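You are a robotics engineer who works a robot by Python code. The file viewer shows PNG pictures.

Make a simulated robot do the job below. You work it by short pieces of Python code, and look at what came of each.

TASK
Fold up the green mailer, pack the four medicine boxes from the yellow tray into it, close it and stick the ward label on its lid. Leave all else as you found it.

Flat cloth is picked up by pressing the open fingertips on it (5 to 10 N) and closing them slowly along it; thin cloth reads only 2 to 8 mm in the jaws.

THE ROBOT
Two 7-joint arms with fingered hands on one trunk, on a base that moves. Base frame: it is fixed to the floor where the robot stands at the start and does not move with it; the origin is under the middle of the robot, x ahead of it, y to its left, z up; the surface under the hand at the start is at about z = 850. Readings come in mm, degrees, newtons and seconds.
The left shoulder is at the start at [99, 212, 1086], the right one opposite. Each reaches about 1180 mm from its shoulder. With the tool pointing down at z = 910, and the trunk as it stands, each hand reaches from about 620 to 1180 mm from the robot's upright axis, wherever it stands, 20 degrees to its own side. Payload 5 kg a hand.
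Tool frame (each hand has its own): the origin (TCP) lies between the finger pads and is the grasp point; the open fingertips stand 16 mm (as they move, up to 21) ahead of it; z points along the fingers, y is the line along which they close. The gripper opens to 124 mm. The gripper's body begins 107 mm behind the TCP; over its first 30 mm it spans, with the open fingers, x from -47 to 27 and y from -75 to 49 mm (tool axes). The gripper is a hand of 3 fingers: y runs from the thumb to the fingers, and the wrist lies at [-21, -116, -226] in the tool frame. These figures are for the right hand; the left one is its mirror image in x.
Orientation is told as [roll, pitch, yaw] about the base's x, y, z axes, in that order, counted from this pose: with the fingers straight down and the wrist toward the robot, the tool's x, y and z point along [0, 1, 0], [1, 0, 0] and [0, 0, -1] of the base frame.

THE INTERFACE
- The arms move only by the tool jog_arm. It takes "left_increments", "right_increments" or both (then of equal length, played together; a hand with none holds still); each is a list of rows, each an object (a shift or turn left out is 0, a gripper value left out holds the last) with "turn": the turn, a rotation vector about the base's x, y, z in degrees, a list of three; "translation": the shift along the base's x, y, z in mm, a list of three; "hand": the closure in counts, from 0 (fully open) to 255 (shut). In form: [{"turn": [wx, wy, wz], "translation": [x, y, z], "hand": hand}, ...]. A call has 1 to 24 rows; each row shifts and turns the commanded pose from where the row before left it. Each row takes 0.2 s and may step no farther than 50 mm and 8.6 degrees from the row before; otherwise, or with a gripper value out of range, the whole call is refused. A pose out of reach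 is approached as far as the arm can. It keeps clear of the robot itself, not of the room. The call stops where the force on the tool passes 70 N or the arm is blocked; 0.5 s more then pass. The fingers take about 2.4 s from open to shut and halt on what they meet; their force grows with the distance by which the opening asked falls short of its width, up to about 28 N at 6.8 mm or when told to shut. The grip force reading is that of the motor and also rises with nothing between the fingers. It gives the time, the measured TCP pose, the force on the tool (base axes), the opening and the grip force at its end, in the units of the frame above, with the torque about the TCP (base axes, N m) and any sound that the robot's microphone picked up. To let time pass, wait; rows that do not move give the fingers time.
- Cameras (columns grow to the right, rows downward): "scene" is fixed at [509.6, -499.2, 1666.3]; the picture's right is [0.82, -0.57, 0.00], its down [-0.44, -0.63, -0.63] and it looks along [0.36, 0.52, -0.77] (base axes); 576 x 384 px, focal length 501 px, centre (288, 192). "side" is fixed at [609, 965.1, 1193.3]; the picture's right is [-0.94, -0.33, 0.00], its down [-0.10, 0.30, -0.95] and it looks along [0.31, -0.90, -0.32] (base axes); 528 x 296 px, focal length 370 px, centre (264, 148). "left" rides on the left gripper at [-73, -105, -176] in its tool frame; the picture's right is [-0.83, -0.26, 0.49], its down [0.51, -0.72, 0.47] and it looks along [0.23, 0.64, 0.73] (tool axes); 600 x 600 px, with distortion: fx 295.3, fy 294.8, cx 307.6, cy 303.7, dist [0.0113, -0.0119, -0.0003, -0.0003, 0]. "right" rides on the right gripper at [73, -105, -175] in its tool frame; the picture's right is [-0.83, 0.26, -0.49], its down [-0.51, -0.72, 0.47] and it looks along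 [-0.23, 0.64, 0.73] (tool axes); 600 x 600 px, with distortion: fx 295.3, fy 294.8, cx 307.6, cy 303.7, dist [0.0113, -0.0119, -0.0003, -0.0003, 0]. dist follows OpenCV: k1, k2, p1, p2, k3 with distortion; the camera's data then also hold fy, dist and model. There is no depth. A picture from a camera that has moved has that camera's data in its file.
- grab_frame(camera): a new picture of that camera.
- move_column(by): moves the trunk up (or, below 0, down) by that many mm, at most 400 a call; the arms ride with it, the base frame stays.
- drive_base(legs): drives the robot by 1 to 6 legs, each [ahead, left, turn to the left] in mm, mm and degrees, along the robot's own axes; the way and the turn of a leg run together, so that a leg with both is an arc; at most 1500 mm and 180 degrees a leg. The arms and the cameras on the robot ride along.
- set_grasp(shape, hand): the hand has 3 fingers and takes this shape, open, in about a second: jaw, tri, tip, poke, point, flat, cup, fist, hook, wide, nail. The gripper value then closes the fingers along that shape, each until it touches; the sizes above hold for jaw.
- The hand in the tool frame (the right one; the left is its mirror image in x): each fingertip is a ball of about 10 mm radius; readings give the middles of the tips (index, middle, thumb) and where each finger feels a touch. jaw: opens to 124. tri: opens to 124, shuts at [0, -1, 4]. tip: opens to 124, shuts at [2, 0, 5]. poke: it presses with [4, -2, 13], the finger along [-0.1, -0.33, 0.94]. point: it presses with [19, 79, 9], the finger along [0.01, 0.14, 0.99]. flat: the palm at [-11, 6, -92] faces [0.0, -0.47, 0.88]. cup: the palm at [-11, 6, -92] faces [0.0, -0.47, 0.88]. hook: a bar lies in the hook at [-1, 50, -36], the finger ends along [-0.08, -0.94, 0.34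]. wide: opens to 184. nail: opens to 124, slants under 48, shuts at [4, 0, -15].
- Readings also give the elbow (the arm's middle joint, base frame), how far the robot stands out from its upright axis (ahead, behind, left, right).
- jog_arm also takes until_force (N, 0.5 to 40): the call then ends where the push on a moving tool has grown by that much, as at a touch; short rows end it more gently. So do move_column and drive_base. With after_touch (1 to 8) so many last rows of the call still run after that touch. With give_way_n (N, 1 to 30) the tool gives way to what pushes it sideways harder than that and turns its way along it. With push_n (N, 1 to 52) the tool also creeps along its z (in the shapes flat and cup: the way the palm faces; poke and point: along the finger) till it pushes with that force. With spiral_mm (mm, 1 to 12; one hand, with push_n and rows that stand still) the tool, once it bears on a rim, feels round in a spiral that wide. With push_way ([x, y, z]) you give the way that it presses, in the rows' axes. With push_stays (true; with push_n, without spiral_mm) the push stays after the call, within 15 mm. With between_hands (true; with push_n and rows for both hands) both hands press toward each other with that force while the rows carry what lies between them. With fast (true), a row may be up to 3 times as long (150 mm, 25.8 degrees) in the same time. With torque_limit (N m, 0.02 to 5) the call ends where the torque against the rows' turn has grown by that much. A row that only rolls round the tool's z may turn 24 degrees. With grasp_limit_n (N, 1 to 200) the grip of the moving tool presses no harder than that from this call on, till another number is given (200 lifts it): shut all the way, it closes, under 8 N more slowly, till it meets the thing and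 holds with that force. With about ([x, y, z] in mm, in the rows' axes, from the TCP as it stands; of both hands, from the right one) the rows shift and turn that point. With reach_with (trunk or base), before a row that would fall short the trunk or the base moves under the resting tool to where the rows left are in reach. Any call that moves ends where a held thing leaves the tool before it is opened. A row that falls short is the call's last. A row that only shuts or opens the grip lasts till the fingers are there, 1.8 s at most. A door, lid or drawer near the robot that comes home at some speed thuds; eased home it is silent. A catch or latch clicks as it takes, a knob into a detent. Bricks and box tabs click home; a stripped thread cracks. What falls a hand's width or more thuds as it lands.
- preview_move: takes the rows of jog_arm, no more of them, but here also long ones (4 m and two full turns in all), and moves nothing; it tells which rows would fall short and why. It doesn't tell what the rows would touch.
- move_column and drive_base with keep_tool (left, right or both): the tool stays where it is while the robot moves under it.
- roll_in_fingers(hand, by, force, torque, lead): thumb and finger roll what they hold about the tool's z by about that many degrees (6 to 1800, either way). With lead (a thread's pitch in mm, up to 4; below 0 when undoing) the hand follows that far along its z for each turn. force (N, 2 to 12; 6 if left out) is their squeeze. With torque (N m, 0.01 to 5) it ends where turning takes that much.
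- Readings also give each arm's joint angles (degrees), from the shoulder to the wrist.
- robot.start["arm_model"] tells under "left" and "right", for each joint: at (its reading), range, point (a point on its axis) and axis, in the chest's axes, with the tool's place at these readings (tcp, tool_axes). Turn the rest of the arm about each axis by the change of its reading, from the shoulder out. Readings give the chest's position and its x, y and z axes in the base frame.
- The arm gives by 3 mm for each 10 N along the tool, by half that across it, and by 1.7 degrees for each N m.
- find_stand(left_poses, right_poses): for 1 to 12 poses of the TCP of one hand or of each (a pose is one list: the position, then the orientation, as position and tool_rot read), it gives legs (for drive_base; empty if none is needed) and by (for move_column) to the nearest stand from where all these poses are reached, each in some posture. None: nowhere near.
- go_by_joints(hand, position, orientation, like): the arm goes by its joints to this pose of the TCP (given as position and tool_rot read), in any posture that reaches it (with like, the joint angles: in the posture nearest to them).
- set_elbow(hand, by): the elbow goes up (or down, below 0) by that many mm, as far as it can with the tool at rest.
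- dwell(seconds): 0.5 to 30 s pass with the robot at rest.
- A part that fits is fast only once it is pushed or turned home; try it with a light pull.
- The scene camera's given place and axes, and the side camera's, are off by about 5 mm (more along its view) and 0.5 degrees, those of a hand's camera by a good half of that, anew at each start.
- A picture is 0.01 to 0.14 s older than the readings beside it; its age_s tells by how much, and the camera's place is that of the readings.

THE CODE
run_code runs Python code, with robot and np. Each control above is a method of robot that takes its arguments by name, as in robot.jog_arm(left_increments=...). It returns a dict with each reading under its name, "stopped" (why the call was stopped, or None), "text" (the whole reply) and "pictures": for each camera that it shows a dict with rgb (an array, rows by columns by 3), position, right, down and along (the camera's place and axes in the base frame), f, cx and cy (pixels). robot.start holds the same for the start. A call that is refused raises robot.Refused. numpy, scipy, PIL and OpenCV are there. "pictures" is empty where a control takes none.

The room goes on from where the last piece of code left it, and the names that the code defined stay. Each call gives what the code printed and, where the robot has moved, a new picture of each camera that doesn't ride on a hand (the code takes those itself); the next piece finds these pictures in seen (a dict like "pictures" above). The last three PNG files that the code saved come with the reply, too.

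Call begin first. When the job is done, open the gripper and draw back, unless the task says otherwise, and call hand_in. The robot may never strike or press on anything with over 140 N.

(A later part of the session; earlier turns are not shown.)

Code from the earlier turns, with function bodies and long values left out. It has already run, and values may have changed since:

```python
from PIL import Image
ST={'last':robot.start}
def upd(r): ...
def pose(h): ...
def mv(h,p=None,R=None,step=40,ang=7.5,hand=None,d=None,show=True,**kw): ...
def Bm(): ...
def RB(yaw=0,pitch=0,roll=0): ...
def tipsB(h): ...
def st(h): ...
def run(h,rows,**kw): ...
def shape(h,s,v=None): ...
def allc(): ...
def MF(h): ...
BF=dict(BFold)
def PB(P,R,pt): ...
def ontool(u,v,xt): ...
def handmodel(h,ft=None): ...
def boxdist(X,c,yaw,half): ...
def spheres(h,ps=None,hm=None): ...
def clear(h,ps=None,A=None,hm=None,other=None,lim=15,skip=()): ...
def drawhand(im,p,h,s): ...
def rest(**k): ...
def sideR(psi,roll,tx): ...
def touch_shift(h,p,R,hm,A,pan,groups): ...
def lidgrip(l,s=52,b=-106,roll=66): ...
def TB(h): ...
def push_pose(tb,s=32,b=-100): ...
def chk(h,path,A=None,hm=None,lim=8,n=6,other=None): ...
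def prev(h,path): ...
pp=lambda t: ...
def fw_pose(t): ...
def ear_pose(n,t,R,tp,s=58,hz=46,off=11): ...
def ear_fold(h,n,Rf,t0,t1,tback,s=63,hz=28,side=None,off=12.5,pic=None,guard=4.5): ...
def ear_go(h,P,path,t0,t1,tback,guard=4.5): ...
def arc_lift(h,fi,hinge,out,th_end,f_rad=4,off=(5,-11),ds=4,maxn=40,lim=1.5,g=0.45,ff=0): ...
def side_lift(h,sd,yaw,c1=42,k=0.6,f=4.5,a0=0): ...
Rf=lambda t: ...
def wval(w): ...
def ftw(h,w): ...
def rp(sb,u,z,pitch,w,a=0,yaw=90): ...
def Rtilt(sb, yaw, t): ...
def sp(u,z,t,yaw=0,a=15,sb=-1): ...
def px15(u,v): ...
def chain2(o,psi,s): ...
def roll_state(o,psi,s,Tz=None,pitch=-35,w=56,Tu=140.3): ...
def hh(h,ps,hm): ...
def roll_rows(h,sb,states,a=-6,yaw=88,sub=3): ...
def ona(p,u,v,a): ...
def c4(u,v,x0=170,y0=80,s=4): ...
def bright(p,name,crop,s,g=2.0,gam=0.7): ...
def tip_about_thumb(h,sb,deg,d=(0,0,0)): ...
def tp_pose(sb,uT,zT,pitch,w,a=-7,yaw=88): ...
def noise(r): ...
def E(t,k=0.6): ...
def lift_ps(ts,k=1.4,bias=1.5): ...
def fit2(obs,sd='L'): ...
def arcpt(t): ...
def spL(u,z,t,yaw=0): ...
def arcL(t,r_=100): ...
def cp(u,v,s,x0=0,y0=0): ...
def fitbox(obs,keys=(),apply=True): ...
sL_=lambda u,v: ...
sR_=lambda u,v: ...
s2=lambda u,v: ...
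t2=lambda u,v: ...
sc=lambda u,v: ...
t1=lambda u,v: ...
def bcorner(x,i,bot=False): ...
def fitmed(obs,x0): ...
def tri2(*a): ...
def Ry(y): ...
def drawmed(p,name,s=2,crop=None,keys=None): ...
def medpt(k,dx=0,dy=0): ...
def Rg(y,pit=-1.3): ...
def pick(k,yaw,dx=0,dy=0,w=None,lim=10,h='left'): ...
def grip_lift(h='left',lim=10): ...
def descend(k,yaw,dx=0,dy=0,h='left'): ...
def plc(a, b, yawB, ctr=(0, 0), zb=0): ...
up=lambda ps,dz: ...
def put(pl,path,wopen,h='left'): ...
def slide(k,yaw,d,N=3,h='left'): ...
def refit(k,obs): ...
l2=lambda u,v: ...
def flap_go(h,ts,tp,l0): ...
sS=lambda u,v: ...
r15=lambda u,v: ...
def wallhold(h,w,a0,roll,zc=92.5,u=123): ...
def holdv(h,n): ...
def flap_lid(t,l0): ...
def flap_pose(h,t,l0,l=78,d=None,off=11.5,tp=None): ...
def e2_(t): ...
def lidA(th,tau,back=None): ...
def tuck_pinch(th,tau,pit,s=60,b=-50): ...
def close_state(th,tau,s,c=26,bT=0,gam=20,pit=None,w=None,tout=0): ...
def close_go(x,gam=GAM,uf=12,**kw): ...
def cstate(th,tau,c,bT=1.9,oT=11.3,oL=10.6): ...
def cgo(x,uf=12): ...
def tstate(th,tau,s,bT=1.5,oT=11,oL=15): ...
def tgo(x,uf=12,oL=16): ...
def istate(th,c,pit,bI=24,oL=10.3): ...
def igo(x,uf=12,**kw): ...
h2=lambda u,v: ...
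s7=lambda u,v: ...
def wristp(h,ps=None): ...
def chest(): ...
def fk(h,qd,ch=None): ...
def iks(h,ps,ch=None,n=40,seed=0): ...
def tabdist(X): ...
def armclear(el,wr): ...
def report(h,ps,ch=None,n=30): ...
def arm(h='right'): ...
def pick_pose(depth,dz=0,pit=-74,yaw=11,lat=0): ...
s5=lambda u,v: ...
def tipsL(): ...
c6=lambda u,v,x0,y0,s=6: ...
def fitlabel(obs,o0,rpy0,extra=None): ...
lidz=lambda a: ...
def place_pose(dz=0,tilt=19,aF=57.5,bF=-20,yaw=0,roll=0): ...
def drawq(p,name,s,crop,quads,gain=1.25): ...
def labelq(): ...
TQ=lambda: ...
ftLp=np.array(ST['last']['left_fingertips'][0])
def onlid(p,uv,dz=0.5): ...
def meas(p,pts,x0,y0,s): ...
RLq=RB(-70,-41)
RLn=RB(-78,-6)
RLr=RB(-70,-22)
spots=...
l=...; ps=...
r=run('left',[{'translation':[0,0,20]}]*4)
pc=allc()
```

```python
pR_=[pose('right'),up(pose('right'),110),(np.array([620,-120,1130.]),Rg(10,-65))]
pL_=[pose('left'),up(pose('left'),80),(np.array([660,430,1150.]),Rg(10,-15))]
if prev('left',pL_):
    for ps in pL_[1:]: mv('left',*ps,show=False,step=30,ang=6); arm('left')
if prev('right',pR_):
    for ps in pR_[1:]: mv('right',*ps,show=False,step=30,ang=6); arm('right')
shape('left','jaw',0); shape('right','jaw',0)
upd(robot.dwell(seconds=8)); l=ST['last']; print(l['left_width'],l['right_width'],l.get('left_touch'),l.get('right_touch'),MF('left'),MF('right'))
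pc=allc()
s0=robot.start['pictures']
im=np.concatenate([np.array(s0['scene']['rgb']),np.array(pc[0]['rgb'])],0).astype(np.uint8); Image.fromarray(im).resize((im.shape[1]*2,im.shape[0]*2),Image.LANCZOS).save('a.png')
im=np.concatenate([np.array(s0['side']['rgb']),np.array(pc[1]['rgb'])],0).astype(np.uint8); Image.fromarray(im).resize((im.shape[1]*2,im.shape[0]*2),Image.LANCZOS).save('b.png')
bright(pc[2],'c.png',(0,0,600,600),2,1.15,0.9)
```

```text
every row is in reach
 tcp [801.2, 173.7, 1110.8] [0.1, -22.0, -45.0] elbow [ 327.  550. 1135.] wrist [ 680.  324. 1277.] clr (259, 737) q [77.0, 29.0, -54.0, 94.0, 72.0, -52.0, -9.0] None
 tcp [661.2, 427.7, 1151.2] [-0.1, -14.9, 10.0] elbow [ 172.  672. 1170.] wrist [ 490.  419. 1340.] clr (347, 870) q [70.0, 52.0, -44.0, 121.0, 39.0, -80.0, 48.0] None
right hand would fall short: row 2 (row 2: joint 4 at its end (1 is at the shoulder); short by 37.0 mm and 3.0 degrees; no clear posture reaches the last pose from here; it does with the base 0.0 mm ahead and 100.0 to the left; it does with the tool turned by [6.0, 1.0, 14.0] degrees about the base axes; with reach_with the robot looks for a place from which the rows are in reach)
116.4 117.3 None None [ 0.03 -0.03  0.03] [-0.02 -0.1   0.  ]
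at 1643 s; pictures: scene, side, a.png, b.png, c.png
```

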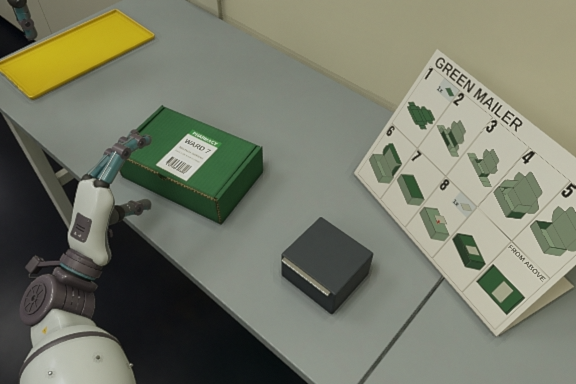

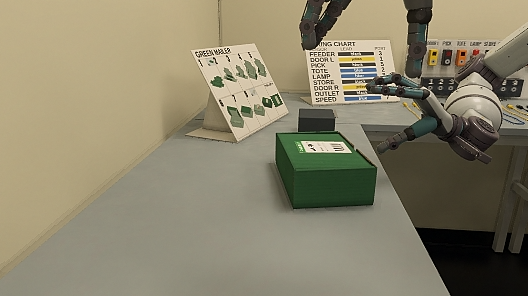

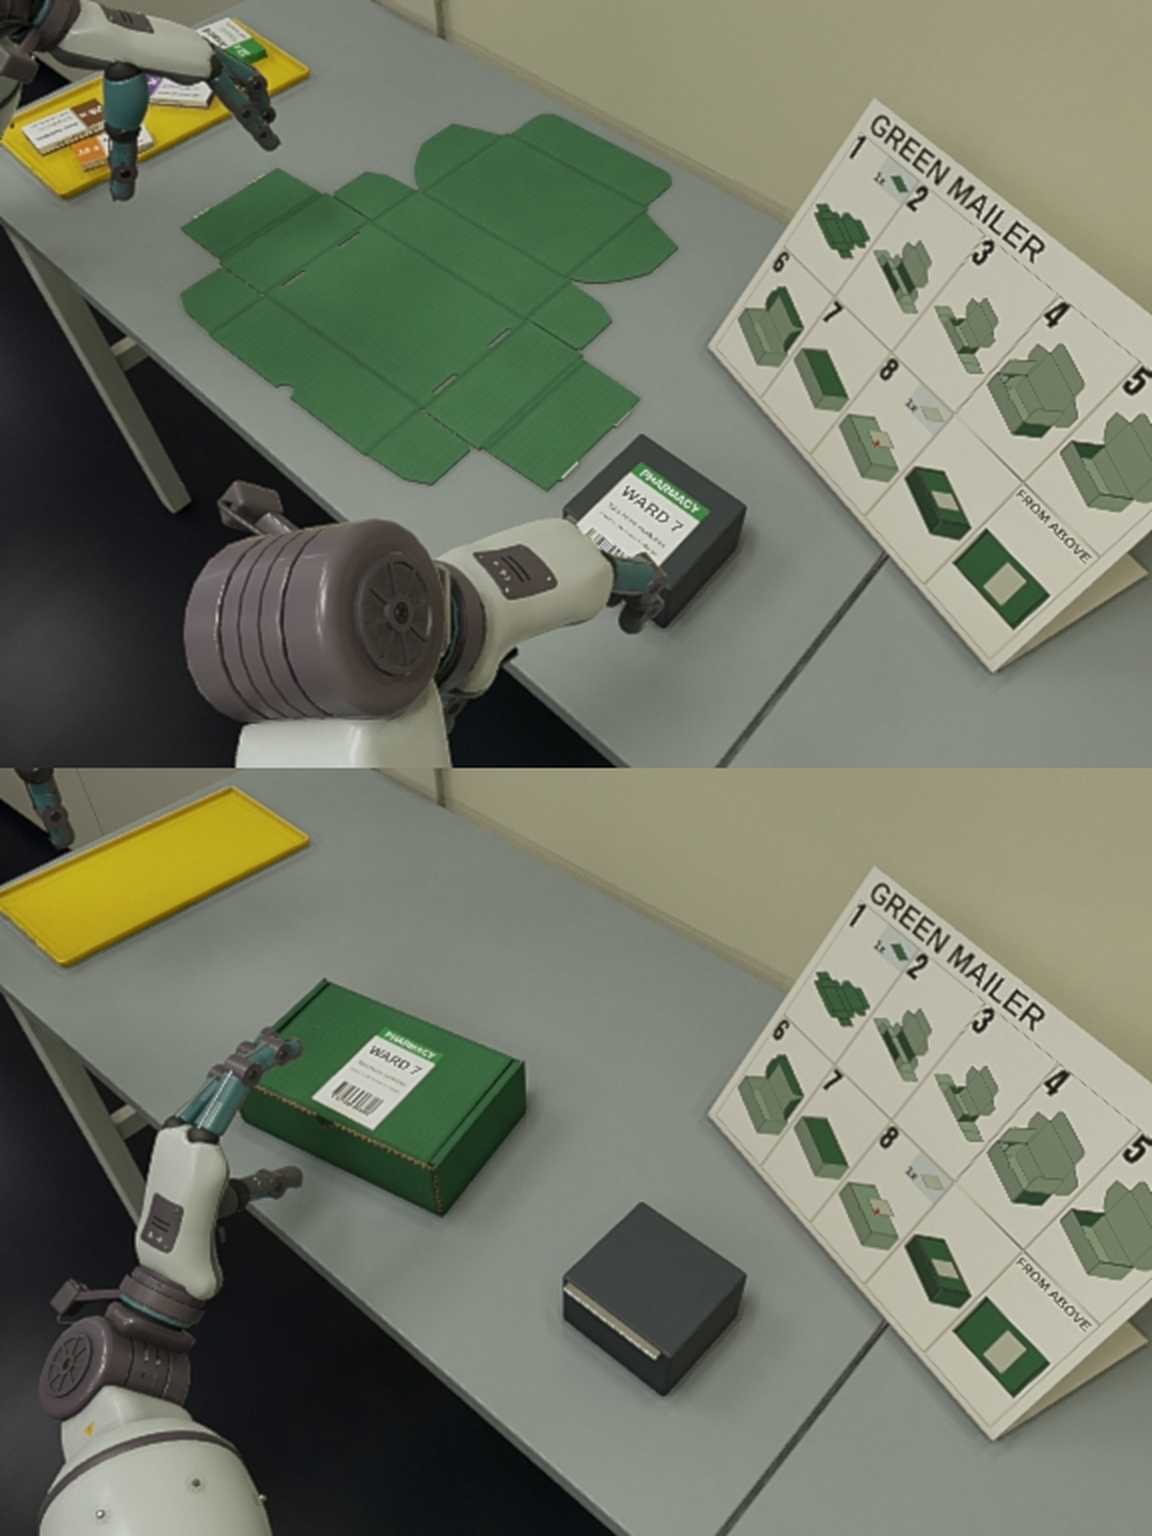

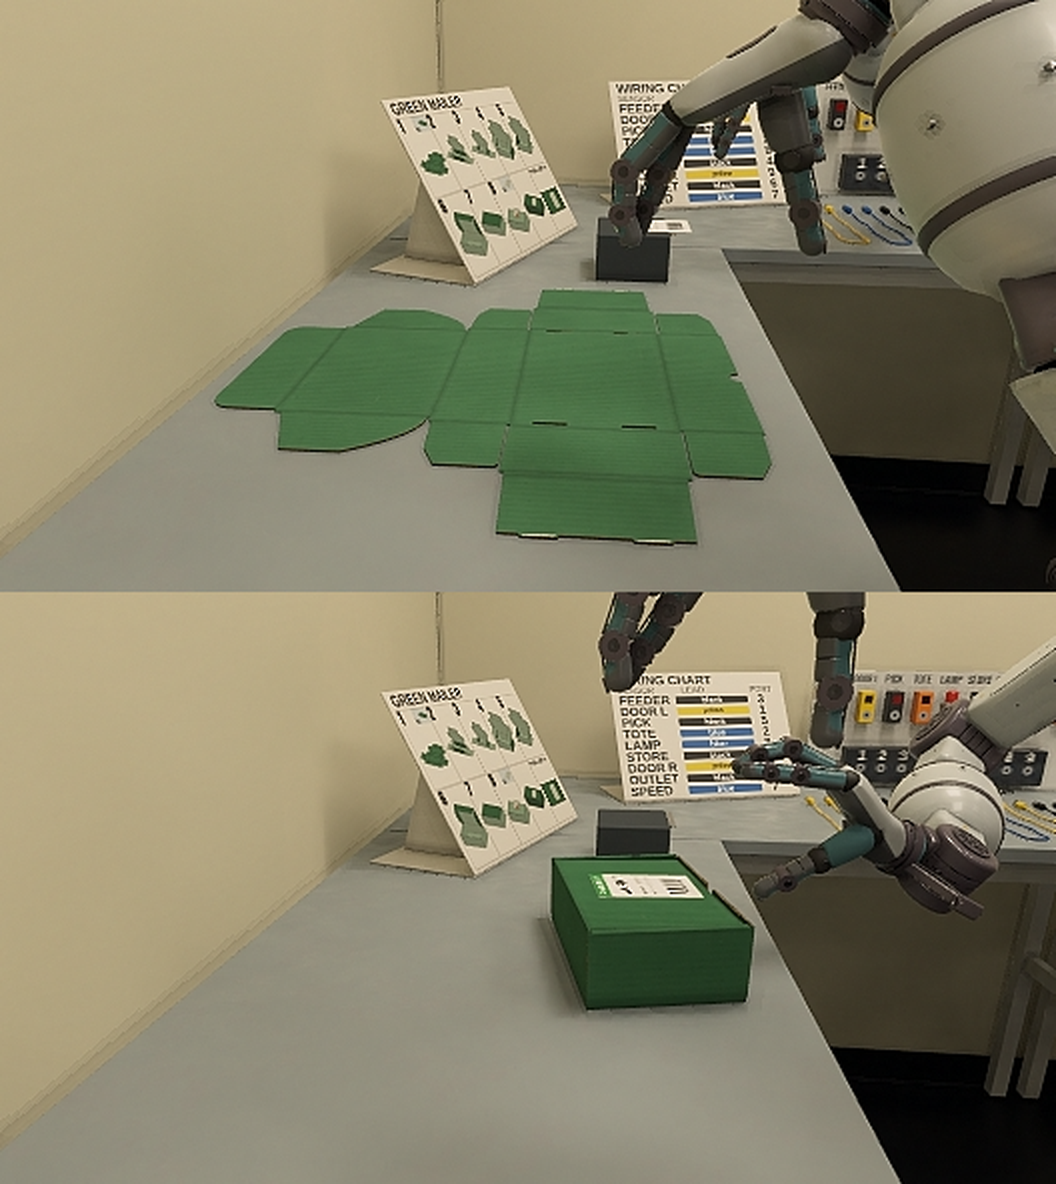

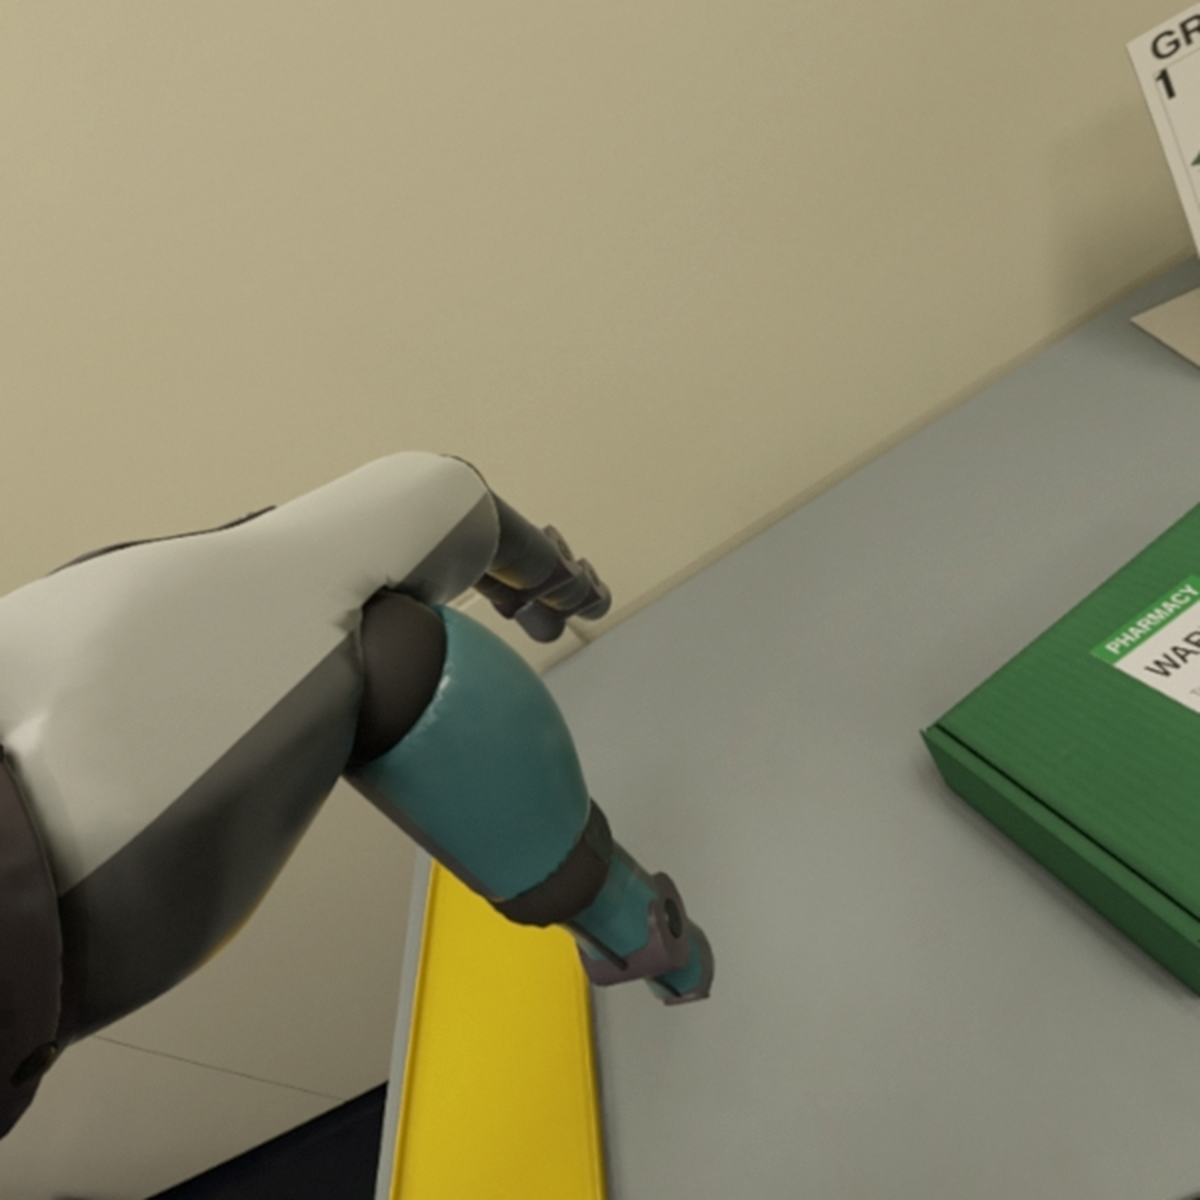

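```python
pR_=[pose('right'),up(pose('right'),130),(np.array([700,-150,1150.]),Rg(12,-55))]
chk('right',pR_,hm=handmodel('right'),lim=25)
if prev('right',pR_):
    for ps in pR_[1:]: mv('right',*ps,show=False,step=30,ang=6,until_force=6); arm('right')
upd(robot.dwell(seconds=5)); l=ST['last']; print(l['left_width'],l['right_width'],l.get('left_touch'),l.get('right_touch'),MF('left'),MF('right'))
pc=allc(); bright(pc[0],'a.png',(95,85,285,245),6,1.2,0.9); bright(pc[1],'b.png',(255,110,405,220),7,1.2,0.9)
```

```text
[-132.  -10.  141.] {('wrist', 'table'): 10.0}
every row is in reach
 tcp [639.1, 123.0, 1121.4] [-13.2, -76.2, 37.8] elbow [ 380. -445. 1064.] wrist [ 426.   -3. 1062.] clr (219, 142) q [49.0, 50.0, -68.0, 132.0, -67.0, -62.0, 96.0] None
 tcp [699.5, -149.7, 1149.3] [0.1, -55.0, 12.1] elbow [ 270. -606. 1302.] wrist [ 458. -223. 1184.] clr (327, 289) q [50.0, 88.0, -57.0, 140.0, -32.0, -58.0, 108.0] None
116.4 117.3 None None [ 0.07 -0.01  0.09] [0.05 0.06 0.09]
at 1672 s; pictures: scene, side, a.png, b.png
```

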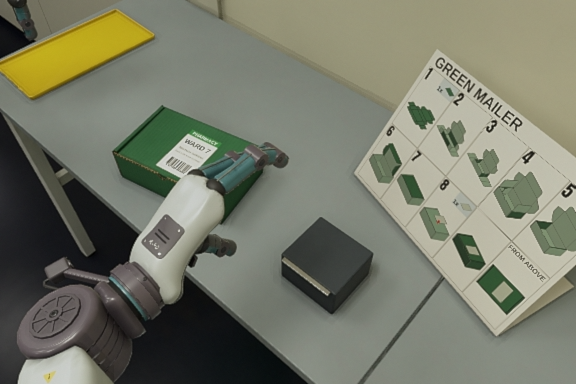

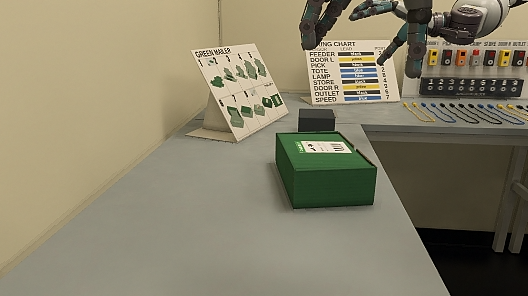

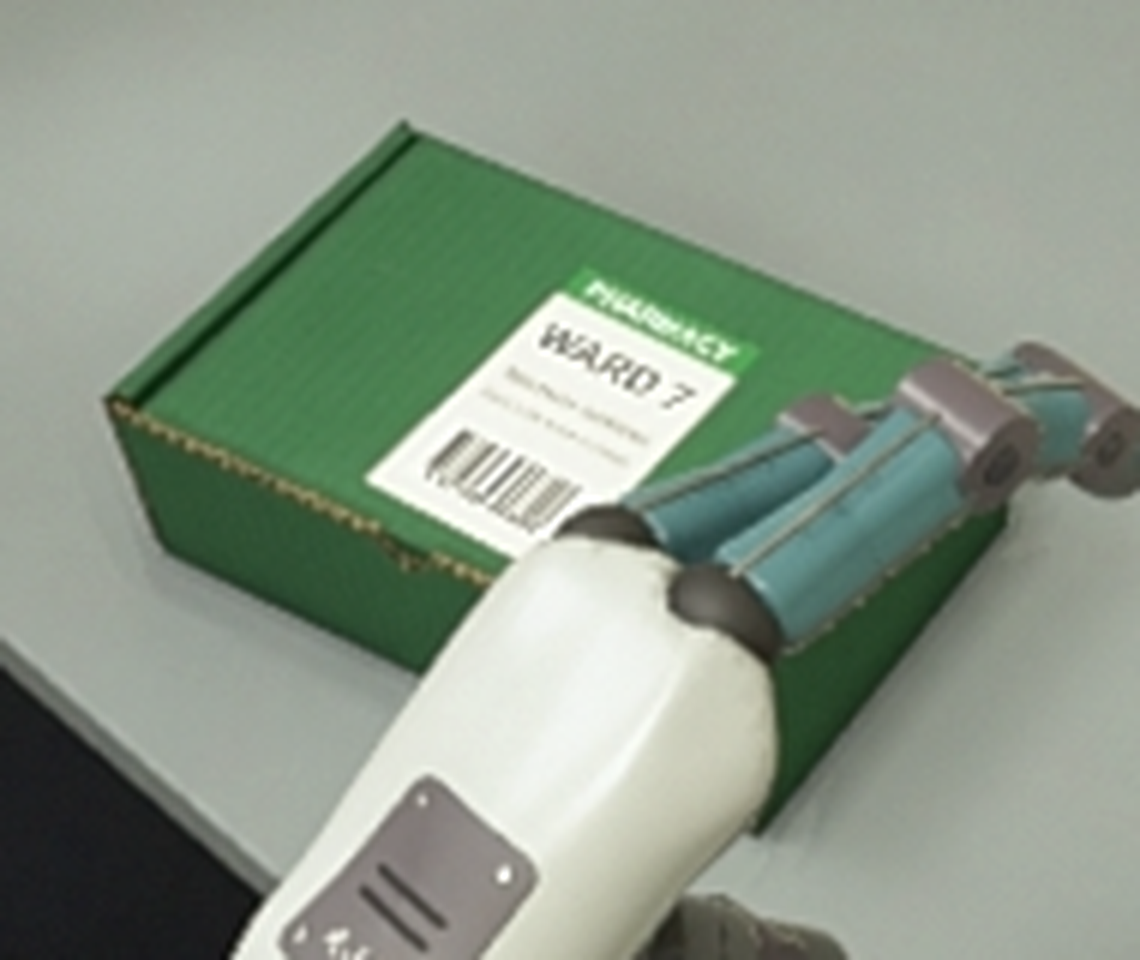

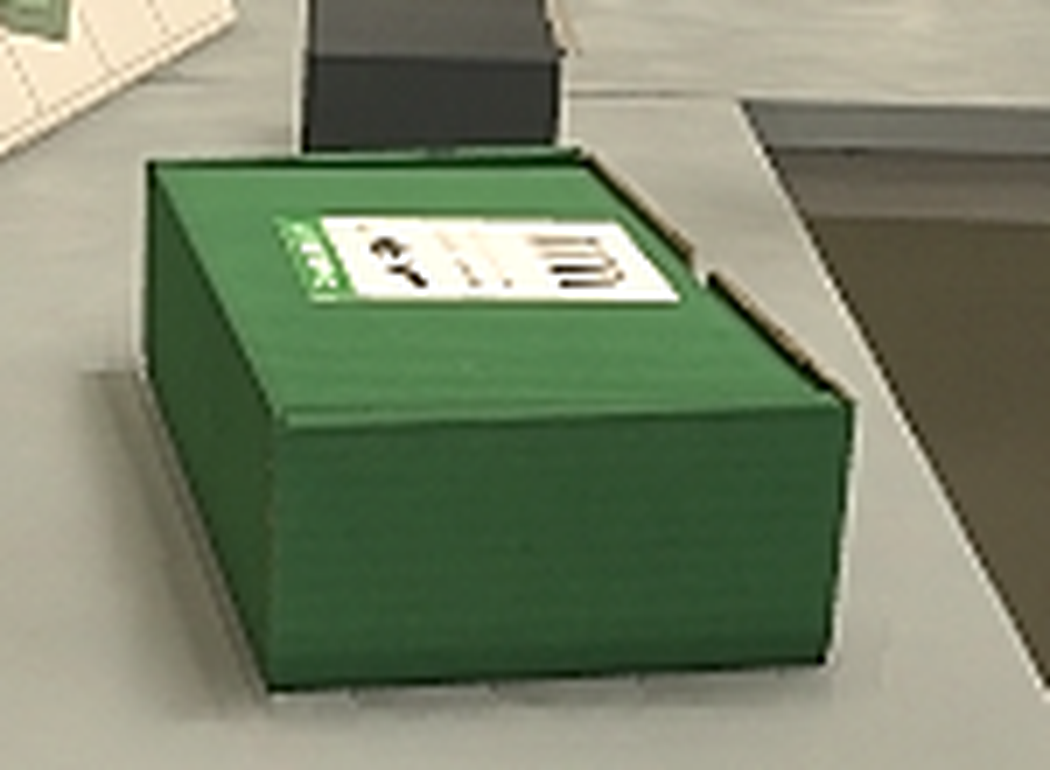

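Request:
hand_in()

```text
Handed in.
```

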